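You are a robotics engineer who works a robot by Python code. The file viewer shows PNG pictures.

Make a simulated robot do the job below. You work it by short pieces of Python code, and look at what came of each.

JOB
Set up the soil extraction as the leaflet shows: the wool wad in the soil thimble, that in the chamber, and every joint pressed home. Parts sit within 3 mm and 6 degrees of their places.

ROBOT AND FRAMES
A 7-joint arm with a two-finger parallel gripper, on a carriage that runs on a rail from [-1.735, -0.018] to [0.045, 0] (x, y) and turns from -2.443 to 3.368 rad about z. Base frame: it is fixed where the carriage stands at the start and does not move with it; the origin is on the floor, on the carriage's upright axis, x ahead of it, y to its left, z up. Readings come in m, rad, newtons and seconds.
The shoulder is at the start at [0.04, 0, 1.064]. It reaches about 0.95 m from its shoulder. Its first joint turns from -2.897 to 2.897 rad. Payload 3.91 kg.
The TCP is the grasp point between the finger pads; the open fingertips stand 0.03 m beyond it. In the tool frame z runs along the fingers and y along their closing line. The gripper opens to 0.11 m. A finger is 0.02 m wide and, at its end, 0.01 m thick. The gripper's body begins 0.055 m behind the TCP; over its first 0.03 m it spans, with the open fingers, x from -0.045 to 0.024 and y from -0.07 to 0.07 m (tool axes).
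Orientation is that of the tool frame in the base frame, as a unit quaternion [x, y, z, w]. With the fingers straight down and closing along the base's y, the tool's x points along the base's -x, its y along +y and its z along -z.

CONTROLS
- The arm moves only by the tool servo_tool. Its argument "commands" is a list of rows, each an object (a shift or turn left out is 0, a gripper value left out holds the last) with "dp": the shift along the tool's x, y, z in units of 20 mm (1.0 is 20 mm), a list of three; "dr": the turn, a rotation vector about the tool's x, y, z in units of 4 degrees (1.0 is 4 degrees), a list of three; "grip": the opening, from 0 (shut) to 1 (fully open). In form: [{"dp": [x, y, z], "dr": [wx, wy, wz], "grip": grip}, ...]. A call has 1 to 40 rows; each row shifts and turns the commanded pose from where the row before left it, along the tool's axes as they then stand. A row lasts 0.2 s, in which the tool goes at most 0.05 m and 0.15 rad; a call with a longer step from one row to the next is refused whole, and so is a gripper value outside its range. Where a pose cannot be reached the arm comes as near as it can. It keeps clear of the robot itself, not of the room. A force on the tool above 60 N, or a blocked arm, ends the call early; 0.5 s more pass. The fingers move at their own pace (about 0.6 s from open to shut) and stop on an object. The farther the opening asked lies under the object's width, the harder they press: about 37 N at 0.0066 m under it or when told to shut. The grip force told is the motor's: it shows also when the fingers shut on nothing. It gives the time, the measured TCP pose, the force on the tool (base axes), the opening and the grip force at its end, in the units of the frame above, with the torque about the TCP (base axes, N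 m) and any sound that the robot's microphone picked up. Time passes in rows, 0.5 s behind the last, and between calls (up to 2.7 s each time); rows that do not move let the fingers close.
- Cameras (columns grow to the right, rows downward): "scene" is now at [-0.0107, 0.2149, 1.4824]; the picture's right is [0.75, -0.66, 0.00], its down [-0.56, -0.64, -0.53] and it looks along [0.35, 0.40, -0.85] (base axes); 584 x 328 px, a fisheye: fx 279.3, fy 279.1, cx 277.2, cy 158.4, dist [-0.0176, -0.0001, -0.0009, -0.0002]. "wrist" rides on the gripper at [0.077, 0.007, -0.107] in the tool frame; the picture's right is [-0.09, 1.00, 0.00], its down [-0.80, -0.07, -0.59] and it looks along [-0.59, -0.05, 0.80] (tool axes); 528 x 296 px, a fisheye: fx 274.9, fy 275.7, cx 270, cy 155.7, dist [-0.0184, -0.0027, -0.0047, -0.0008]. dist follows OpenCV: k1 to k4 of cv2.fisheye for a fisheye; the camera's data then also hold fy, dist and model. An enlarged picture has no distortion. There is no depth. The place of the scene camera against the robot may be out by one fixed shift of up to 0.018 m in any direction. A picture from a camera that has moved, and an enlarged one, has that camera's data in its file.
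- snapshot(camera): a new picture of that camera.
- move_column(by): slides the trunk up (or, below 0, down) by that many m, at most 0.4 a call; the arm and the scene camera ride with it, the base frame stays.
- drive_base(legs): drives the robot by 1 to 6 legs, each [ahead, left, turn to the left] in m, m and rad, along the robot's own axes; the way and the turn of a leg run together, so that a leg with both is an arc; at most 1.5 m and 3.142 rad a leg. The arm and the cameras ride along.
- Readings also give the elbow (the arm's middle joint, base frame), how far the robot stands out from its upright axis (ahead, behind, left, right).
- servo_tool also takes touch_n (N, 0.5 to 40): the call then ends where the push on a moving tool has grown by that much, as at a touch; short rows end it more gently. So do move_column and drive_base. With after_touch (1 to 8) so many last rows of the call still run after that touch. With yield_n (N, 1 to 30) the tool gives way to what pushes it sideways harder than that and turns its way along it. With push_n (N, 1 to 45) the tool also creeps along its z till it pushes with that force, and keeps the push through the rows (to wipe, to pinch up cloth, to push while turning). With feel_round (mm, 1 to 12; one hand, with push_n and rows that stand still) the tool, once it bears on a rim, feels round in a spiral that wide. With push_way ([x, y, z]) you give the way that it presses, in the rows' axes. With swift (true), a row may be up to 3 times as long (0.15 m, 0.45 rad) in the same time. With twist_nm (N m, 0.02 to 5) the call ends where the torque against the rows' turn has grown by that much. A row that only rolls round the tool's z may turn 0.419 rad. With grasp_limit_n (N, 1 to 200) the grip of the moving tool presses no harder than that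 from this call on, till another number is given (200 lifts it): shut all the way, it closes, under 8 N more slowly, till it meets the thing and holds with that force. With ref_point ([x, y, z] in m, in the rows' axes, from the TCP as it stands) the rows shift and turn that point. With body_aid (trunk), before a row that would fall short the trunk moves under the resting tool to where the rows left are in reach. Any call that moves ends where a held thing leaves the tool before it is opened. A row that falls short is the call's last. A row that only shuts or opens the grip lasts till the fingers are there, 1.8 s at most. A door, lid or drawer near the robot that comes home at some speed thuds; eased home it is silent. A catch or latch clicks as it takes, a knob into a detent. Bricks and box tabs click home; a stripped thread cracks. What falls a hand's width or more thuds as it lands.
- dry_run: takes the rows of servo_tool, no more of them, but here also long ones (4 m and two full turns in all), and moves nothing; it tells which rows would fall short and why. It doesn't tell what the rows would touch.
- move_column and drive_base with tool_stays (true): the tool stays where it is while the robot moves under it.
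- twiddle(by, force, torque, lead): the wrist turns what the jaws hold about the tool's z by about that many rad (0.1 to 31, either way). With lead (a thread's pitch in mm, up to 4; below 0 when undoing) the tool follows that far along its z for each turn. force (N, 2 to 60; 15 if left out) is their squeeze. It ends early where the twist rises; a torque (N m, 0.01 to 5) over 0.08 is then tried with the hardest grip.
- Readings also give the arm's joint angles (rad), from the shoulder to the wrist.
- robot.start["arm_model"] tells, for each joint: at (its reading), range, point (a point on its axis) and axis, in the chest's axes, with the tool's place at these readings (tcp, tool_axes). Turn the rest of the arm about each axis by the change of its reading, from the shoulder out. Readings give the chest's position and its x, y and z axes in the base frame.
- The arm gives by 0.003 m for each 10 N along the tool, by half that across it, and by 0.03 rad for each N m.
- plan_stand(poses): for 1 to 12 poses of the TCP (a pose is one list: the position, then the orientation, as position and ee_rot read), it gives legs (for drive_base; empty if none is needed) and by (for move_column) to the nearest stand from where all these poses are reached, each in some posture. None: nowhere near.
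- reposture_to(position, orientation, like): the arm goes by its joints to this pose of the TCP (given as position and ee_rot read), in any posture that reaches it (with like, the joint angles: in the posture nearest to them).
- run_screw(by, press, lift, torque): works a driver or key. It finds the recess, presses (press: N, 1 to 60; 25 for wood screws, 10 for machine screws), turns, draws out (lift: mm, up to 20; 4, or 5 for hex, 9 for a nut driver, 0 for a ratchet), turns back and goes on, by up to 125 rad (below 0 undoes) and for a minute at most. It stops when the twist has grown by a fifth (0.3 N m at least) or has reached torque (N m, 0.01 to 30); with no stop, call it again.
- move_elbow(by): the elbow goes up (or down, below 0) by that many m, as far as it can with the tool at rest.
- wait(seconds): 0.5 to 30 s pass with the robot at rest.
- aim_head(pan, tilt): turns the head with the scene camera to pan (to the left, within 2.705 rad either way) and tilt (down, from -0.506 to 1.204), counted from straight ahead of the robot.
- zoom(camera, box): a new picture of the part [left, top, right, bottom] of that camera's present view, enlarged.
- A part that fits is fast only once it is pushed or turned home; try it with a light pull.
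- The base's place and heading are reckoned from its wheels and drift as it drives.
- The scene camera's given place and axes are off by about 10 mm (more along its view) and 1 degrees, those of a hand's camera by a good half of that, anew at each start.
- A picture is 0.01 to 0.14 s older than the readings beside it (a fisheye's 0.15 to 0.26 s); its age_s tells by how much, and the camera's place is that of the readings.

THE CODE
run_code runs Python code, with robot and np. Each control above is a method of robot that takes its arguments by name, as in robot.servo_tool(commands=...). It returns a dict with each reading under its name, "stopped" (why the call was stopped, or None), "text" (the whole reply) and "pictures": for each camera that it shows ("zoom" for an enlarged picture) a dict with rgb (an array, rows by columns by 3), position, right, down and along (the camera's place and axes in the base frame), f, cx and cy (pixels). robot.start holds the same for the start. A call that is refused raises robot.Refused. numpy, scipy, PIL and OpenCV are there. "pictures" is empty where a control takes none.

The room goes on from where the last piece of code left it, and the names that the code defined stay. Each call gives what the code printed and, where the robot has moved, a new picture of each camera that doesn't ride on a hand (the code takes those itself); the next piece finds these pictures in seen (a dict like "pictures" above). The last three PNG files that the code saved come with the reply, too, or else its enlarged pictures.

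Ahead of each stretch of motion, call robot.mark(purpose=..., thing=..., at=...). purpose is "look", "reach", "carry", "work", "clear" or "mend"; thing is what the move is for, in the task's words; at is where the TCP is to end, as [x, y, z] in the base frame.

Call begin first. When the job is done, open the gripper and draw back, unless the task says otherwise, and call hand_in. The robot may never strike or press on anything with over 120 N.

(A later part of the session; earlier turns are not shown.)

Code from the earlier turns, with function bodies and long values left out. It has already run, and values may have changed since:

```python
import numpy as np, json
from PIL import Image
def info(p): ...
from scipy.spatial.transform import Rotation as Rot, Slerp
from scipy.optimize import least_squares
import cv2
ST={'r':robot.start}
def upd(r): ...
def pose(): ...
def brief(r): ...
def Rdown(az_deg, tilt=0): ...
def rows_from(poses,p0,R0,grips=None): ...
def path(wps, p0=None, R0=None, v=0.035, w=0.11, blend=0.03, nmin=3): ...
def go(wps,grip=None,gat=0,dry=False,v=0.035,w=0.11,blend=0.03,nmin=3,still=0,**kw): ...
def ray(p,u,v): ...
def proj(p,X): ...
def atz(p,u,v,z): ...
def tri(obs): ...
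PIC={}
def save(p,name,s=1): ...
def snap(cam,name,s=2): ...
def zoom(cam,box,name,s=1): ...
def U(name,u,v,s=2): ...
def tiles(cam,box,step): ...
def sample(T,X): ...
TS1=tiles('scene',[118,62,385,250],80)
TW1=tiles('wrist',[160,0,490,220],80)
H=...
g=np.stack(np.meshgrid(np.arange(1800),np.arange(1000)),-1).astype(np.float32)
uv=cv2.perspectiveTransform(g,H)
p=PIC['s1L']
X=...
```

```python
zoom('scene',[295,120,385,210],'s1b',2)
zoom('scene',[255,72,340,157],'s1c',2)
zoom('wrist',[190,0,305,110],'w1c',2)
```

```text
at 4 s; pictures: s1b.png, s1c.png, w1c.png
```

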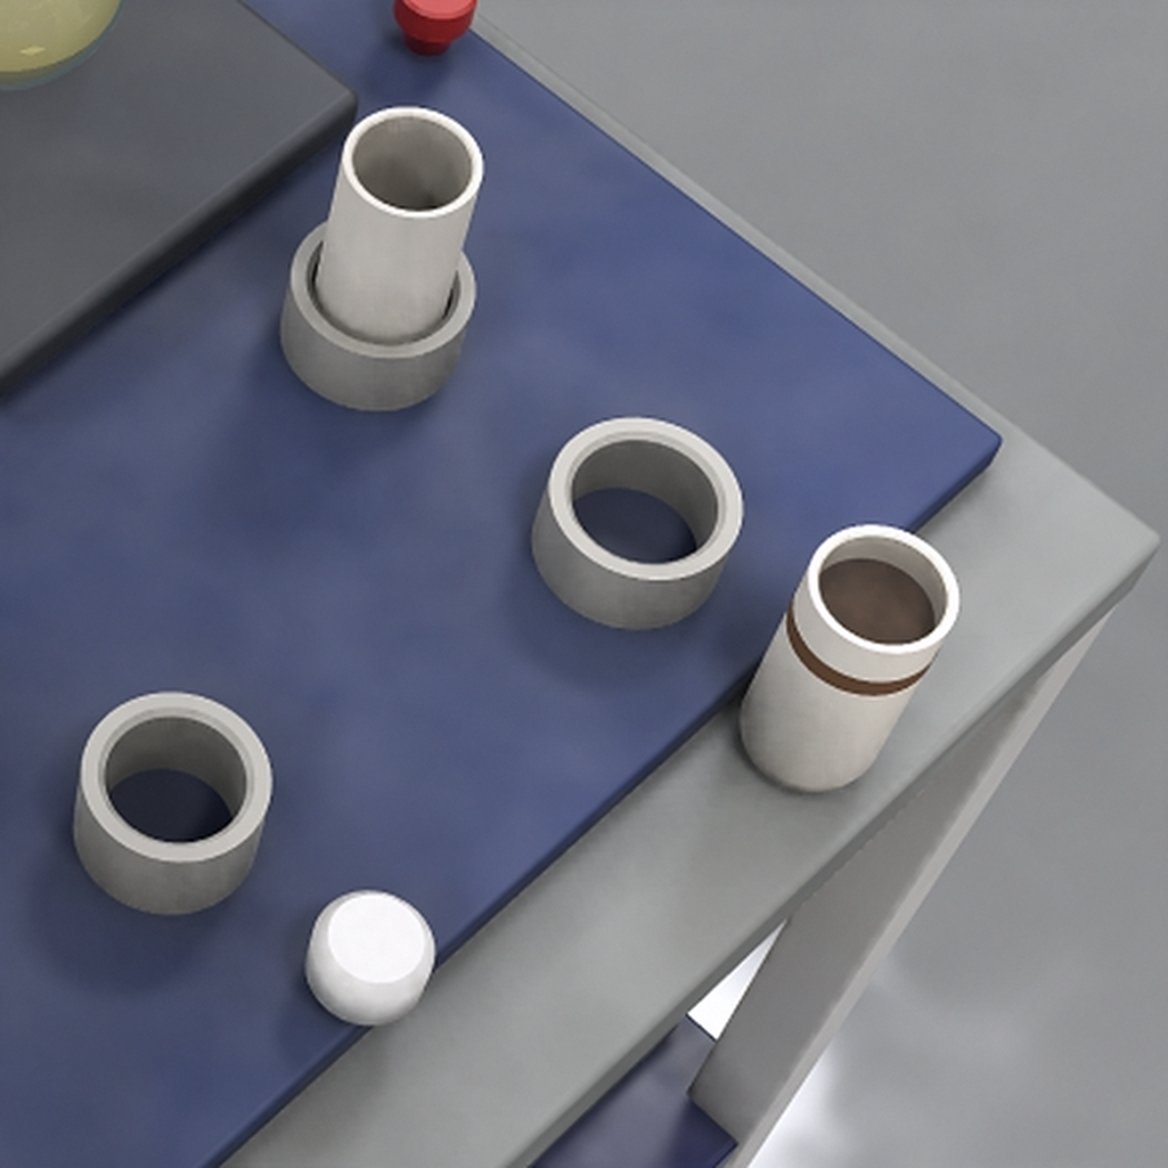

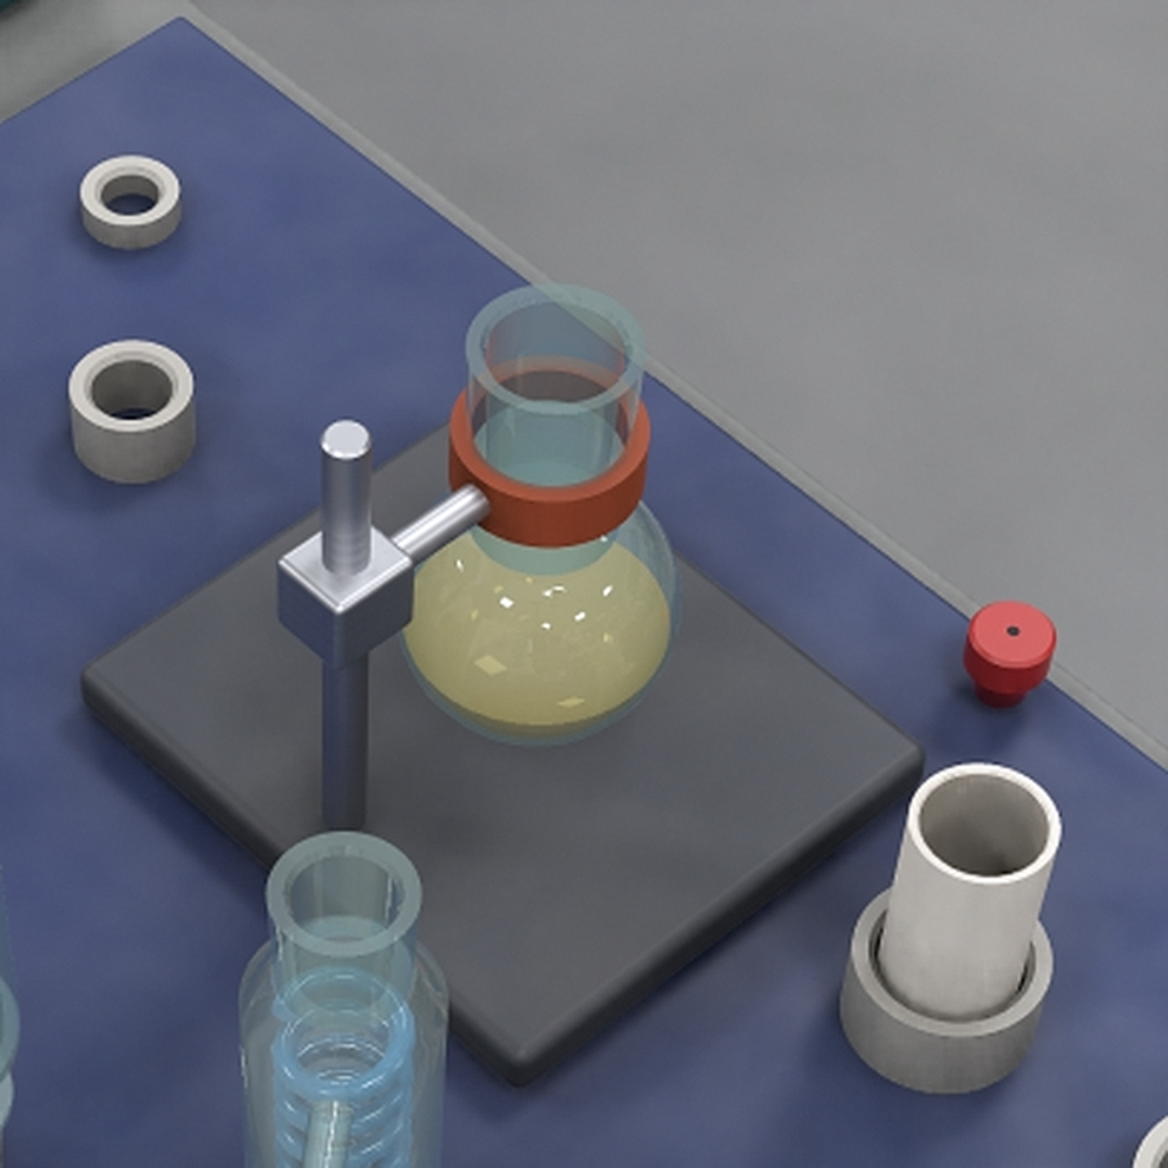

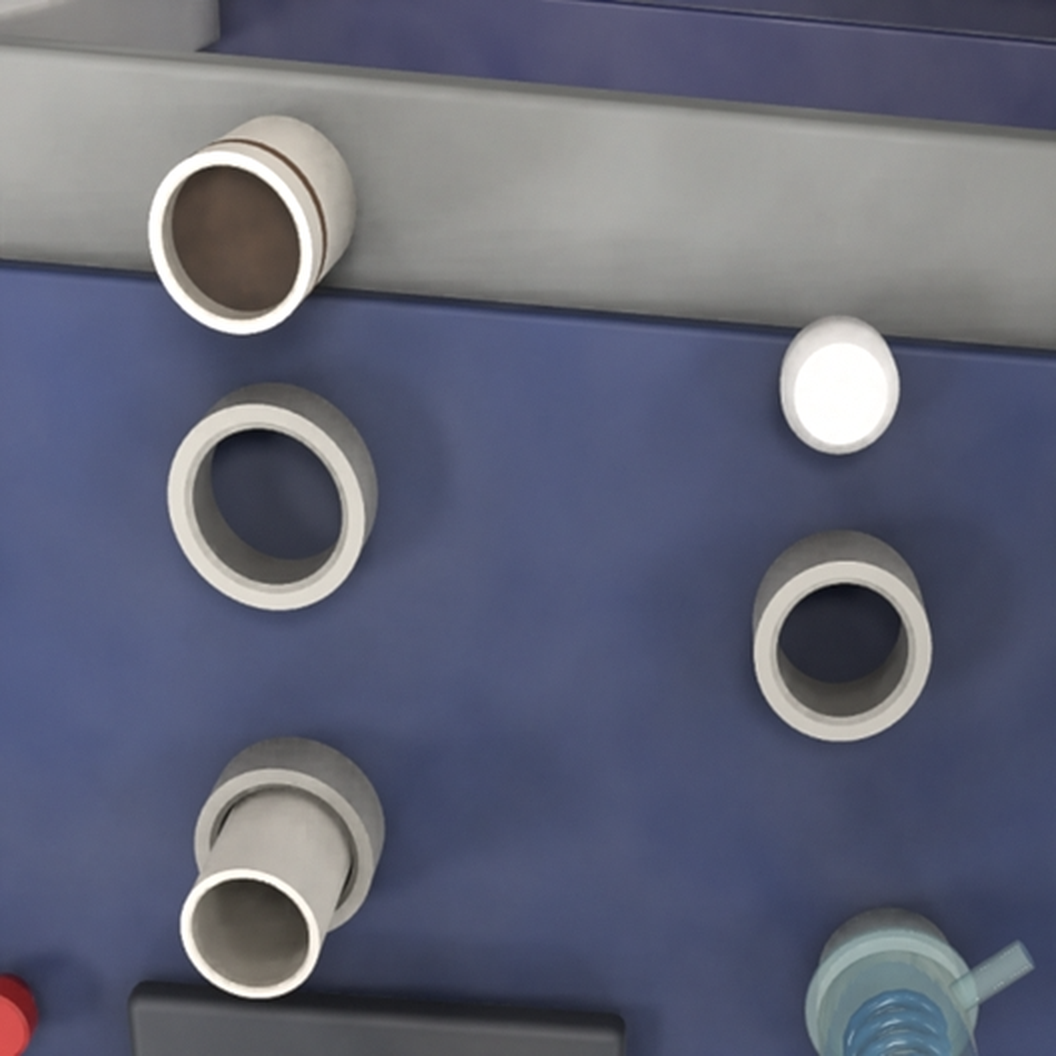

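```python
zoom('wrist',[75,112,190,227],'fL',2)
zoom('wrist',[350,95,470,215],'fR',2)
zoom('scene',[340,40,420,120],'s1f',2)
```

```text
at 4 s; pictures: fL.png, fR.png, s1f.png
```

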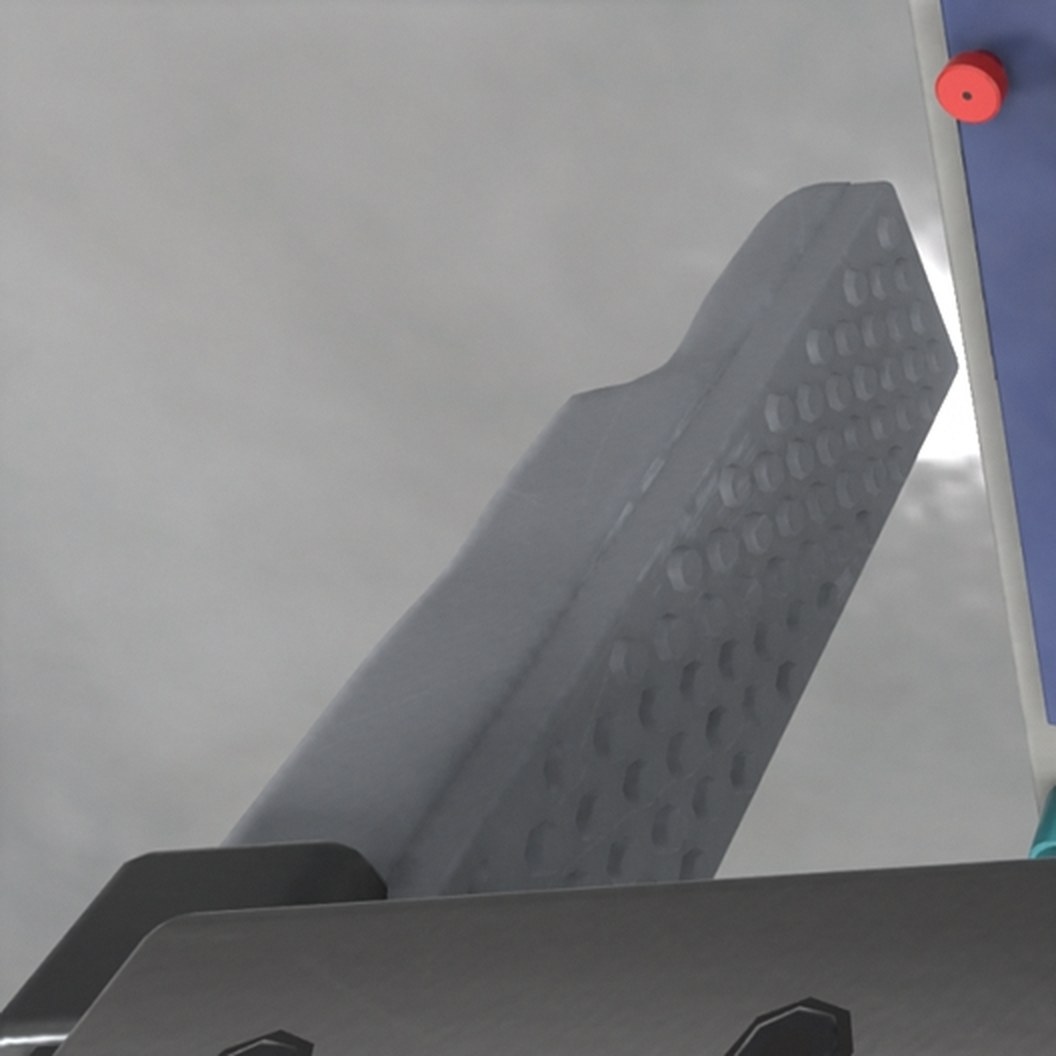

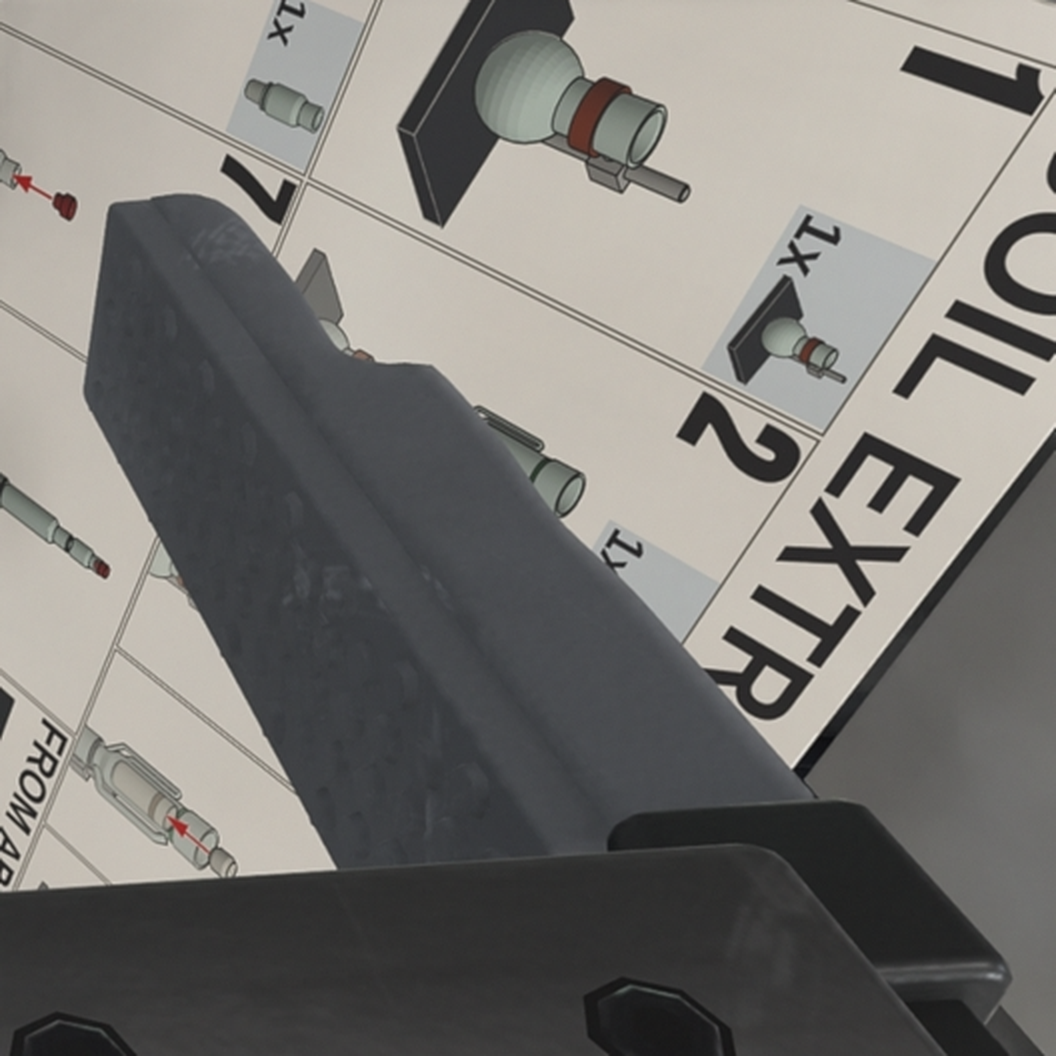

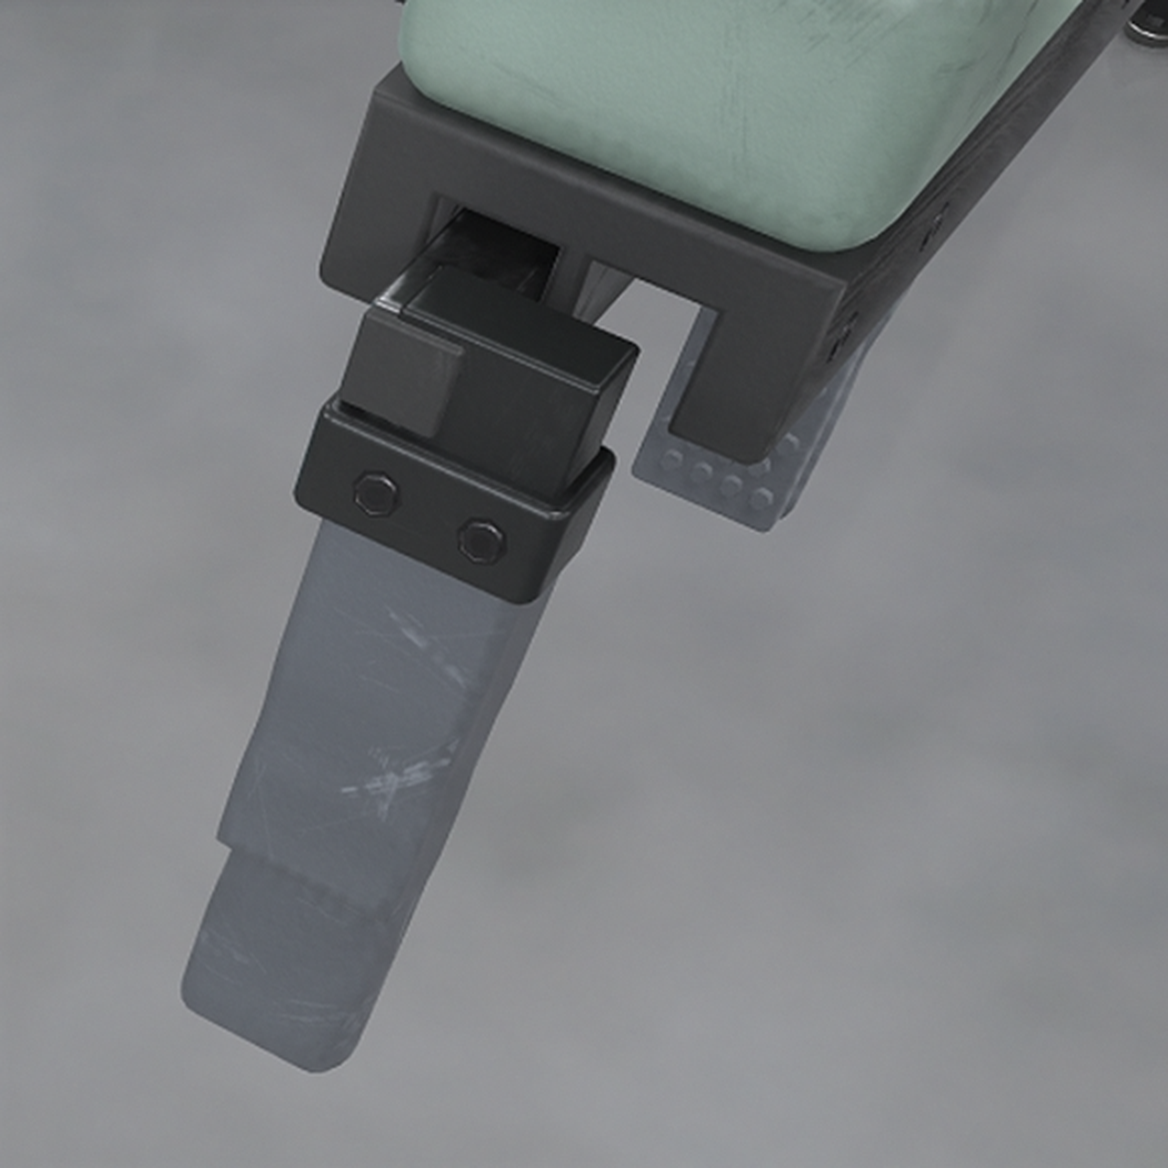

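```python
def camR(p): 
    return Rot.from_matrix(np.c_[p['right'],p['down'],p['along']])
for n in ['w0','w1']:
    p=PIC[n];t,R=p['tcp'];print(R.inv().apply(p['position']-t).round(5),np.degrees((R.inv()*camR(p)).as_rotvec()).round(3))
MT=np.mean([PIC[n]['tcp'][1].inv().apply(PIC[n]['position']-PIC[n]['tcp'][0]) for n in ['w0','w1']],0)
MR=Rot.concatenate([PIC[n]['tcp'][1].inv()*camR(PIC[n]) for n in ['w0','w1']]).mean()
def toolpose(p):
    R=camR(p)*MR.inv(); return p['position']-R.apply(MT),R
CAL={'wrist':np.zeros(7),'scene':np.zeros(7)}
def cor(p,cam,c=None):
    c=CAL[cam] if c is None else c
    q=dict(p);R=camR(p);M=(R*Rot.from_rotvec(c[3:6])).as_matrix()
    q['position']=p['position']+R.apply(c[:3]);q['right'],q['down'],q['along']=M.T
    q['f']=p['f']*(1+c[6])
    if 'fy' in p:q['fy']=p['fy']*(1+c[6])
    return q
def camof(n): return 'scene' if n[0]=='s' else 'wrist'
OBS={
'ringA':[('s1b',176.5,777),('w1c',843,651),('w0a',508,363)],
'ringB':[('s1b',645.5,498),('w1c',266.5,507),('w0a',456,844)],
'soil':[('s1b',884,589.5),('w1c',231.5,242.5)],
'blank':[('s1b',412.5,162.5),('w1c',250.5,933.5)],
'wad':[('s1b',376.5,937.5),('w1c',840.5,394.5),('w0a',219,395)],
'ringE':[('s1c',130,191),('w1b',410.5,981.5)],
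'ringD':[('s1c',131,385.5),('w1b',584,854)],
'flask':[('s1c',556,349.5),('w1b',455,708)],
'rod':[('s1c',346,439),('w1b',743,773)],
'cap':[('s1c',1013.5,631.5),('w1b',97,144)],
'cond':[('s1a',809,534),('w1a',474,450),('w0b',327.5,779.5)],
'cham':[('s1a',279.5,298),('w1a',589.5,806)],
'ringF':[('s1M',233.5,387.5),('w1a',269,915.5),('w0c',470,686)],
'dry':[('s1M',144,400),('w1a',488,1004.5),('w0c',588,612.5)],
'mat1':[('s1M',45,442),('w1a',536,1001),('w0c',788,295)],
'mat2':[('s1M',608,1030),('w1L',104,299)],
'TL':[('s1L',750,994),('w1L',833,493)],
'BL':[('s1L',1123,903),('w1L',148,286)],
}
FING=[('fL',891,180,[.01,-.055,.03],'w1'),('fL',959,367,[-.01,-.055,.03],'w1'),('fR',108,203,[.01,.055,.03],'w1'),('fR',83,391,[-.01,.055,.03],'w1'),
('s1f',630,474,[-.01,-.055,.03],'w1'),('s1f',768,535,[.01,-.055,.03],'w1')]
names=list(OBS)
X0=np.array([tri([U(*o) for o in OBS[n]])[0] for n in names])
def res(x,wf=1,show=False):
    c={'wrist':x[:7],'scene':x[7:14]};X=x[14:].reshape(-1,3);out=[]
    cache={}
    def C(n):
        if n not in cache: cache[n]=cor(PIC[n],camof(n),c[camof(n)])
        return cache[n]
    for i,n in enumerate(names):
        for o in OBS[n]:
            _,u,v=U(*o);q=C(o[0]);e=(proj(q,X[i])-[u,v])/q['f']/0.0007;out+=list(e)
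            if show:print(n,o[0],e.round(1),end='; ')
        if show:print(X[i].round(4))
    for n,u,v,T,w in FING:
        t,R=toolpose(PIC[w]);_,u,v=U(n,u,v);q=C(n);e=wf*(proj(q,t+R.apply(T))-[u,v])/q['f']/0.002;out+=list(e)
        if show:print(n,e.round(1))
    out+=list(x[:7]/[.005,.005,.005,.01,.01,.01,.002])+list(x[7:14]/[.015,.015,.02,.02,.02,.02,.002])
    return np.array(out)
for wf in [0.001,1]:
    s=least_squares(res,np.r_[np.zeros(14),X0.ravel()],args=(wf,),x_scale=0.001)
    print('cost',s.cost,s.x[:7].round(4),s.x[7:14].round(4))
res(s.x,1,True);CAL['wrist']=s.x[:7];CAL['scene']=s.x[7:14];PT=dict(zip(names,s.x[14:].reshape(-1,3)))
```

```text
[ 0.07941  0.00704 -0.1066 ] [-27.605 -30.062  91.422]
[ 0.0766   0.00769 -0.10591] [-27.532 -30.08   91.398]
cost 5.9672126232568825 [ 0.0017  0.0022 -0.0007 -0.0049  0.0037  0.0032  0.0005] [ 0.0053  0.0155  0.0187  0.0038 -0.0077  0.0004 -0.0002]
cost 15.071520153885976 [ 0.0007 -0.0028  0.0057 -0.0075  0.006   0.0064  0.0004] [ 0.0065  0.0184  0.026   0.0036 -0.0096  0.0032 -0.0001]
ringA s1b [ 0.1 -0.3]; ringA w1c [ 0.1 -0.1]; ringA w0a [-0.1 -0.2]; [0.2632 0.4037 0.8217]
ringB s1b [ 0.3 -0. ]; ringB w1c [0.1 0.1]; ringB w0a [-0.  -0.1]; [0.3918 0.3854 0.8181]
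soil s1b [-0.4 -0.4]; soil w1c [ 0.  -0.3]; [0.3905 0.3291 0.8515]
blank s1b [0. 0.]; blank w1c [-0.  0.]; [0.3909 0.4646 0.8634]
wad s1b [-0.4 -0.3]; wad w1c [ 0.2 -0.7]; wad w0a [0.6 0.2]; [0.2699 0.3517 0.817 ]
ringE s1c [0.1 0.3]; ringE w1b [-0.1  0.3]; [0.4161 0.7711 0.8052]
ringD s1c [0.1 0.3]; ringD w1b [-0.1  0.2]; [0.3677 0.7116 0.8147]
flask s1c [0.1 0.2]; flask w1b [-0.   0.2]; [0.3796 0.5828 0.9149]
rod s1c [0.1 0.3]; rod w1b [-0.1  0.2]; [0.3225 0.5825 0.929 ]
cap s1c [-0.1 -0.2]; cap w1b [ 0.  -0.1]; [0.4669 0.5177 0.8179]
cond s1a [-0.   0.5]; cond w1a [ 0.  -0.2]; cond w0b [0.4 0.3]; [0.2406 0.4904 0.9472]
cham s1a [0.2 0.6]; cham w1a [-0.1  0.5]; [0.2028 0.576  0.958 ]
ringF s1M [-0.1 -1.2]; ringF w1a [0.1 0. ]; ringF w0c [-0.5 -0.5]; [0.2583 0.7594 0.8191]
dry s1M [-0.1 -0. ]; dry w1a [ 0.1 -0.5]; dry w0c [0.2 0.2]; [0.1945 0.7352 0.8736]
mat1 s1M [-0.4 -0.3]; mat1 w1a [-0.1 -0. ]; mat1 w0c [-0.2 -0. ]; [0.1592 0.8147 0.7989]
mat2 s1M [1.2 1.2]; mat2 w1L [-0.   1.1]; [0.1669 0.3442 0.7935]
TL s1L [-0.2 -0.2]; TL w1L [ 0.  -0.2]; [-0.0061  0.3344  1.0451]
BL s1L [-0.5 -0.5]; BL w1L [ 0.  -0.4]; [0.1437 0.3364 0.7877]
fL [-0.3 -1.7]
fL [0.8 0.4]
fR [ 0.  -1.1]
fR [-1.   2.6]
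s1f [-0.3 -0.2]
s1f [ 0.3 -0.1]
at 4 s; pictures: none, as the robot has not moved
```

```python
def sideview(T,cam,xy,z0,z1,hw=0.045,k=5000,grid=True,az=None):
    T=[cor(p,cam) for p in T];o=T[0]['position'];d=np.array([xy[0]-o[0],xy[1]-o[1],0]);d/=np.linalg.norm(d);rt=np.array([d[1],-d[0],0])
    if az is not None: rt=np.array([np.cos(np.radians(az)),np.sin(np.radians(az)),0])
    a=np.arange(-hw,hw,1/k);z=np.arange(z1,z0,-1/k)
    X=np.array([xy[0],xy[1],0])+a[None,:,None]*rt+z[:,None,None]*np.array([0,0,1.])
    im=np.ascontiguousarray(sample(T,X))
    if grid:
        for zz in np.arange(np.ceil(z0*100),z1*100):
            y=int(round((z1-zz/100)*k));cv2.putText(im,'%d'%(zz*10),(0,y-2),0,0.4,(255,255,0),1)
            for aa in np.arange(-int(hw*100),int(hw*100)+1):
                x=int(round((aa/100+hw)*k));cv2.drawMarker(im,(x,y),(255,0,0) if aa else (255,255,0),0,5,1)
    return im
ims=[sideview(TS1,'scene',PT['cham'],0.77,1.0),sideview(TW1,'wrist',PT['cham'],0.77,1.0),sideview(TS1,'scene',PT['cond'],0.77,1.0),sideview(TS1,'scene',PT['flask'],0.77,1.0)]
Image.fromarray(np.hstack(ims)).save('a.png')
ims=[sideview(TS1,'scene',PT[n],0.76,0.9,hw=0.025,k=8000) for n in ['soil','wad','dry','cap']]
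Image.fromarray(np.hstack(ims)).save('b.png')
```

```text
at 4 s; pictures: a.png, b.png
```

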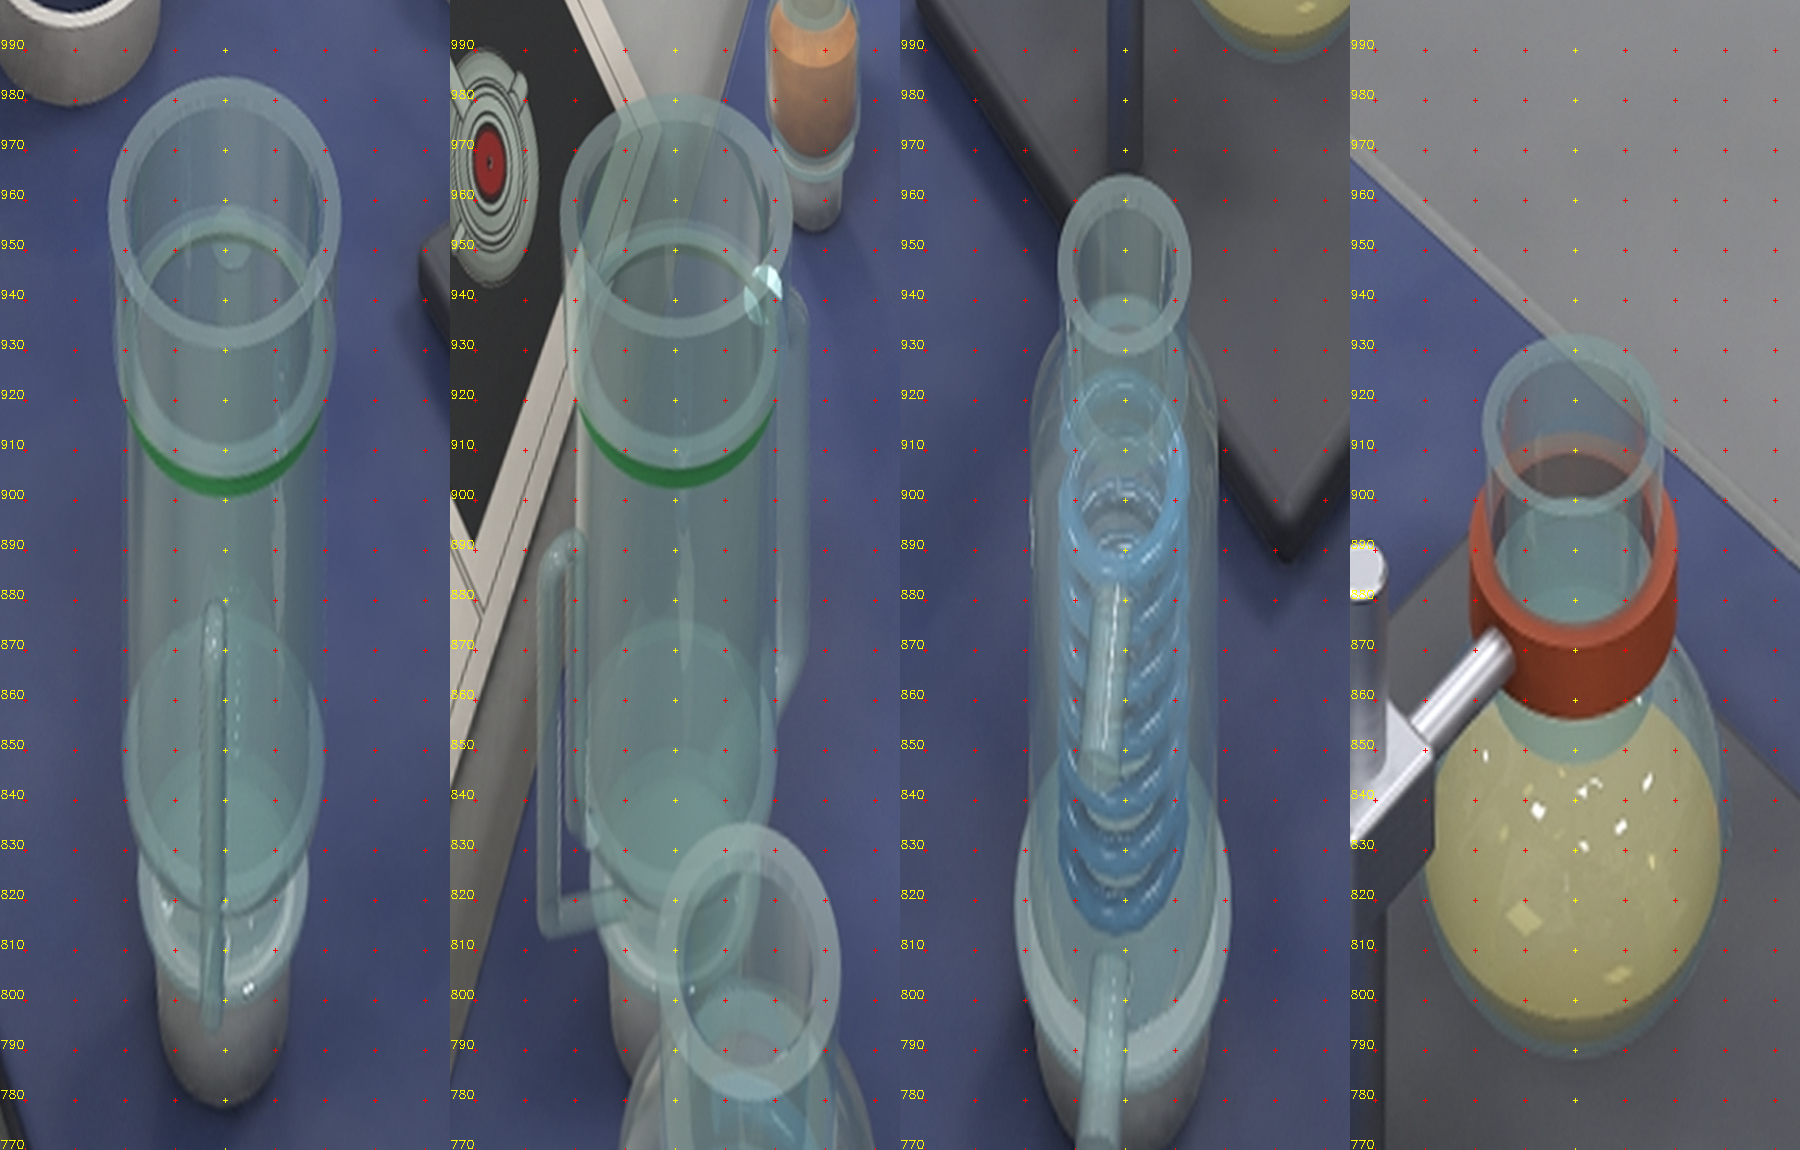

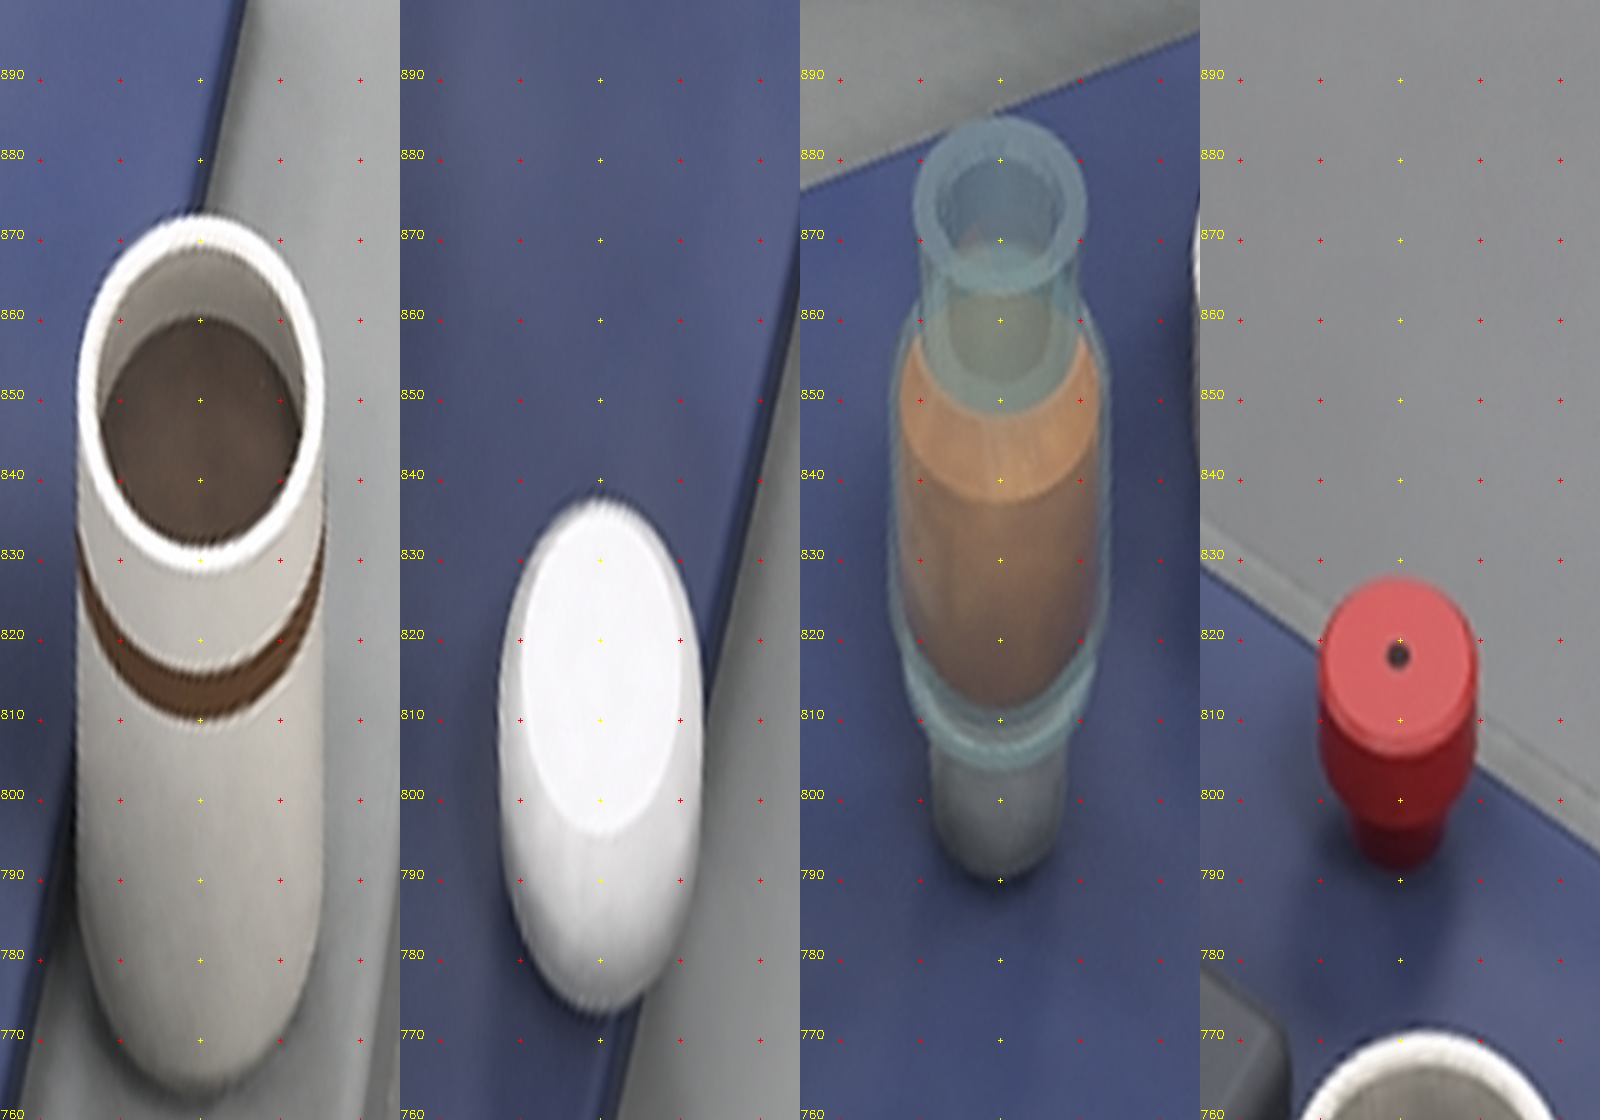

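```python
AM=robot.start['arm_model']
def fk(q):
    p=np.array(AM['tcp']);R=Rot.from_matrix(np.array(AM['tool_axes']).T)
    for i in range(6,-1,-1):
        a=np.array(AM['axis'][i]);a/=np.linalg.norm(a);S=Rot.from_rotvec(a*(q[i]-AM['at'][i]));o=np.array(AM['point'][i]);p=o+S.apply(p-o);R=S*R
    return p,R
for r,n in [(robot.start,'w0'),(ST['r'],'w1')]:
    print(r['position'],(fk(r['joint angles'])[0]+[0,0,1.064]).round(4),r['chest position'],(PIC[n]['position']-Rot.from_quat(r['ee_rot']).apply([.077,.007,-.107])).round(4),r['robot x, y, heading'])
print(PIC['s1']['position'],robot.start['pictures']['scene']['position'])
def C(name,u,v,s=2):
    p,u,v=U(name,u,v,s);return cor(p,camof(name)),u,v
# leaflet plane
TL,BL=PT['TL'],PT['BL']
def onplane(o,P0,n):
    a,d=ray(*o);return a+d*((P0-a)@n)/(d@n)
TR=atz(*C('s1L',118,140),TL[2]);BR=atz(*C('s1L',624,356),BL[2]);print(TR,BR)
ex=(BR-BL)/np.linalg.norm(BR-BL);ey=BL-TL;ey-=ex*(ey@ex);ey/=np.linalg.norm(ey)
def leaf(T,cam,u0,u1,v0,v1,k):
    X=TL+np.arange(u0,u1,1/k)[None,:,None]*ex+np.arange(v0,v1,1/k)[:,None,None]*ey
    return sample([cor(p,cam) for p in T],X)
Image.fromarray(leaf(TW1,'wrist',0.2,0.44,0.16,0.305,7000)).save('a.png')
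for n,o in {'nozzle hi':[C('s1a',782,868),C('w1a',609,254),C('w0b',142,500)],'nozzle lo':[C('s1a',781,1076),C('w1a',571,116),C('w0b',90,266)]}.items():
    X,e=tri(o);d=X-PT['cond'];print(n,X.round(4),e,np.hypot(*d[:2]),np.degrees(np.arctan2(d[1],d[0]))%360)
for n,o in {'siphon lo':[C('s1a',360,836),C('w1a',618,441),C('w0b',557,138)],'siphon top':[C('s1a',321,600),C('w1a',647,606),C('w0b',684,372)]}.items():
    X,e=tri(o);d=X-PT['cham'];print(n,X.round(4),e,np.hypot(*d[:2]),np.degrees(np.arctan2(d[1],d[0]))%360)
def topview(T,cam,c,z,hw=0.05,k=5000):
    a=np.arange(-hw,hw,1/k);X=np.zeros((len(a),len(a),3));X[...,0]=c[0]+a[None,:];X[...,1]=c[1]-a[:,None];X[...,2]=z
    return np.ascontiguousarray(sample([cor(p,cam) for p in T],X))
for o in [('w1b',268,108),('w1b',872,148),('w1b',843,685),('w1b',322,656)]: print(atz(*C(*o),0.805).round(4))
```

```text
[-0.0217, 0.3981, 1.1518] [-0.0224  0.3983  1.152 ] [-0.0004, 0.0009, 1.0634] [-0.0241  0.3981  1.1514] [-0.002, -0.0015, -0.002]
[0.2987, 0.3313, 1.2096] [0.3003 0.3315 1.2097] [-0.0006, 0.0008, 1.0634] [0.298  0.3316 1.2085] [-0.002, -0.0015, -0.002]
[-0.011   0.2148  1.4824] [-0.0107  0.2149  1.4824]
[-0.0046801   0.75340394  1.04505412] [0.14237585 0.7459162  0.78771681]
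nozzle hi [0.2125 0.4653 0.9064] [np.float64(0.9), np.float64(0.3), np.float64(0.7)] 0.03768555828130721 221.60233772549276
nozzle lo [0.2124 0.4658 0.8373] [np.float64(0.6), np.float64(0.3), np.float64(0.3)] 0.03747548659586627 221.02602091305252
siphon lo [0.1857 0.5509 0.8444] [np.float64(0.0), np.float64(0.3), np.float64(0.3)] 0.030385398165208025 235.69430574130277
siphon top [0.1876 0.5532 0.9121] [np.float64(0.6), np.float64(0.1), np.float64(0.6)] 0.02737335493474175 236.18083662428307
[0.4342 0.513  0.805 ]
[0.3064 0.511  0.805 ]
[0.3047 0.6583 0.805 ]
[0.4326 0.6603 0.805 ]
at 4 s; pictures: a.png
```

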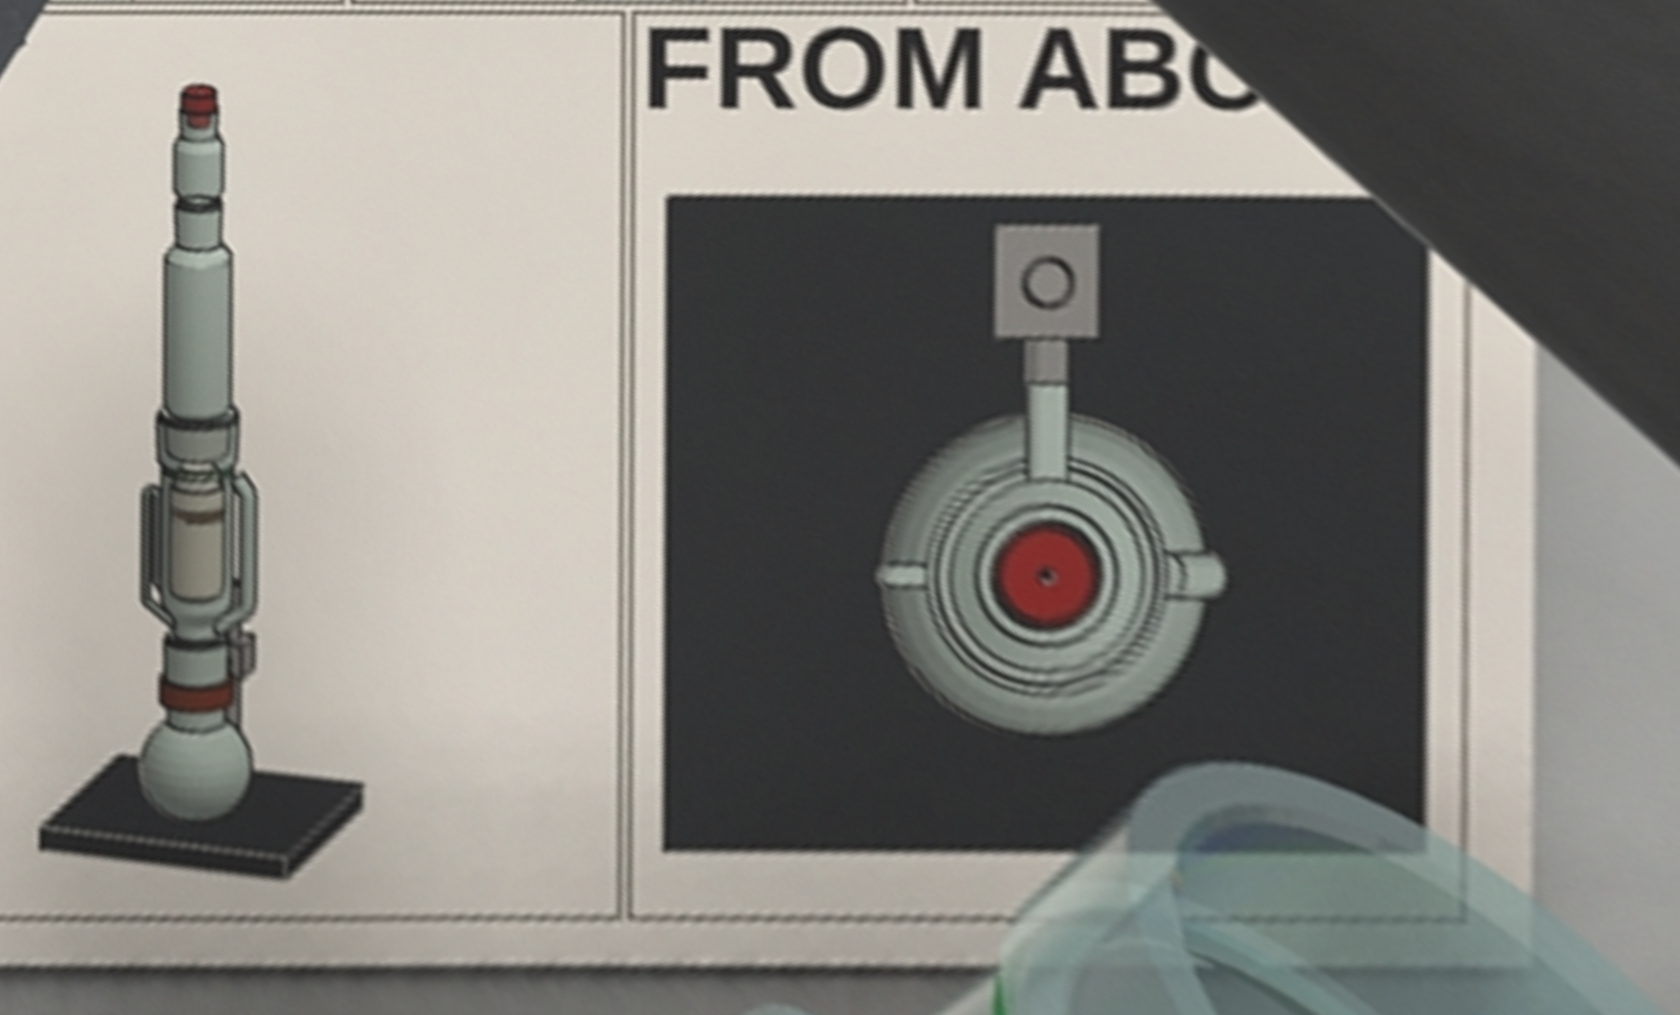

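```python
from scipy.ndimage import map_coordinates, gaussian_filter
def withpose(p,t,R):
    q=dict(p);q['position']=np.array(t);q['right'],q['down'],q['along']=R.as_matrix().T;return q
class View:
    def __init__(s,T,cam):
        s.T=T;s.cam=cam;q=cor(T[0],cam);s.t=q['position'];s.R=camR(q);s.nom=(T[0]['position'],camR(T[0]));s.obs={};s.read=pose()
    def P(s): return [withpose(p,s.t,s.R) for p in s.T]
    def top(s,c,z,hw,k):
        a=np.arange(-hw,hw,1/k);X=np.zeros((len(a),len(a),3));X[...,0]=c[0]+a[None,:];X[...,1]=c[1]-a[:,None];X[...,2]=z
        return np.ascontiguousarray(sample(s.P(),X))
def fitc(V,c,r,search=0.004,sign=-1,dr=0.0008,k=6000,arc=None):
    hw=r+search+0.004;im=V.top(c,c[2],hw,k);g=gaussian_filter(im.astype(float)@[.3,.6,.1],1.2)
    th=np.linspace(0,2*np.pi,90,endpoint=False) if arc is None else np.radians(np.linspace(arc[0],arc[1],90))
    cs,sn=np.cos(th),np.sin(th)
    def S(x,y): return map_coordinates(g,[(hw-y)*k,(hw+x)*k],order=1,mode='nearest')
    def G(x,y,rr):
        d=S(x+(rr+.0003)*cs,y+(rr+.0003)*sn)-S(x+(rr-.0003)*cs,y+(rr-.0003)*sn)
        return abs(d) if sign==0 else sign*d
    a=np.arange(-search,search+1e-9,0.0003);xx,yy,rr=np.meshgrid(a,a,r+np.linspace(-dr,dr,5),indexing='ij')
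    sc=np.tanh(G(xx[...,None],yy[...,None],rr[...,None])/15).mean(-1);i=np.unravel_index(sc.argmax(),sc.shape);x=np.array([xx[i],yy[i],rr[i]])
    for it in range(2):
        d=np.linspace(-.0006,.0006,41);gg=G(x[0],x[1],(x[2]+d)[:,None]);j=gg.argmax(0);ok=(j>0)&(j<40)&(gg.max(0)>3)
        if ok.sum()<10:break
        px=(x[0]+(x[2]+d[j])*cs)[ok];py=(x[1]+(x[2]+d[j])*sn)[ok]
        s=least_squares(lambda v:np.hypot(px-v[0],py-v[1])-v[2],x,loss='cauchy',f_scale=0.00012,x_scale=0.001,gtol=1e-15);x=s.x
    q=(abs(s.fun)<0.00025).sum()/90 if ok.sum()>=10 else 0
    for t in th[::3]: cv2.circle(im,(int(round((hw+x[0]+x[2]*np.cos(t))*k)),int(round((hw-x[1]-x[2]*np.sin(t))*k))),1,(255,0,0),-1)
    return np.array([c[0]+x[0],c[1]+x[1],c[2]]),x[2],q,im
def sheet(ims,name,n=5,sz=300):
    ims=[cv2.resize(i,(sz,sz),interpolation=cv2.INTER_AREA) for i in ims]
    while len(ims)%n: ims.append(np.zeros((sz,sz,3),np.uint8))
    Image.fromarray(np.vstack([np.hstack(ims[i:i+n]) for i in range(0,len(ims),n)])).save(name+'.png')
RAD={'ringA':.0202,'ringB':.0213,'ringD':.014,'ringE':.0122,'ringF':.0245,'blank':.0152,'soil':.0153,'wad':.010,'rod':.0045,'flask':.0183,'cond':.0132,'cham':.0232,'dry':.0108}
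def observe(V,ns,name=None,search=0.004,qmin=0.55):
    ims=[]
    for n in ns:
        c,r,q,im=fitc(V,PT[n],RAD[n],search)
        cv2.putText(im,n,(2,20),0,0.7,(255,255,0),2);ims.append(im)
        print(n,((c-PT[n])*1000).round(1)[:2],round(r*1000,2),round(q,2),end=' | ')
        if q>qmin:
            d=V.R.inv().apply(c-V.t);V.obs[n]=(d/np.linalg.norm(d),r/np.linalg.norm(d))
    print()
    if name: sheet(ims,name)
VW={'s1':View(TS1,'scene'),'w1':View(TW1,'wrist'),'w0':View([PIC[n] for n in ['w0a','w0b','w0c']],'wrist')}
VW['w0'].read=PIC['w0']['tcp']
observe(VW['s1'],list(RAD),'a');observe(VW['w1'],list(RAD),'b');observe(VW['w0'],['ringA','ringB','wad','cond','ringF','dry'])
for T in [([0.2028,0.576,1.02],Rdown(100)),([0.38,0.583,1.1],Rdown(135))]: go([T],dry=True)
```

```text
ringA [0.  0.3] 20.0 1.0 | ringB [-0.   0.2] 21.28 1.0 | ringD [0.2 0.5] 14.88 1.0 | ringE [0.2 0.7] 12.52 1.0 | ringF [0.1 0.7] 24.55 1.0 | blank [0.2 0.3] 15.4 0.97 | soil [0.1 0. ] 15.38 0.99 | wad [-0.1 -0.1] 10.0 0.73 | rod [-0.   0.3] 4.91 0.79 | flask [0.3 0.8] 18.31 0.83 | cond [0.1 0.4] 13.43 0.98 | cham [0.3 0.8] 23.31 0.99 | dry [0.3 0.9] 10.92 0.93 | 
ringA [0.2 0.3] 20.01 0.99 | ringB [0.  0.5] 21.28 1.0 | ringD [ 0.3 -0.1] 14.89 1.0 | ringE [ 0.4 -0.1] 12.52 1.0 | ringF [0.3 0.3] 24.59 1.0 | blank [0.2 0.2] 15.35 0.98 | soil [0.2 0.4] 15.36 1.0 | wad [ 0.2 -0. ] 9.93 1.0 | rod [ 0. -0.] 4.92 0.96 | flask [0.2 0.4] 18.31 0.99 | cond [0.1 0.2] 13.44 0.92 | cham [-0.1  0.7] 23.34 0.81 | dry [0.1 0.8] 10.98 0.4 | 
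ringA [ 0.4 -0.1] 20.06 1.0 | ringB [ 0.7 -0.1] 21.35 1.0 | wad [ 0.1 -0.4] 9.98 0.89 | cond [ 0.2 -0.2] 13.42 0.96 | ringF [0.9 0.2] 24.65 0.76 | dry [1.  0.3] 10.97 0.83 | 
12 every row is in reach
11 every row is in reach
at 4 s; pictures: scene, a.png, b.png
```

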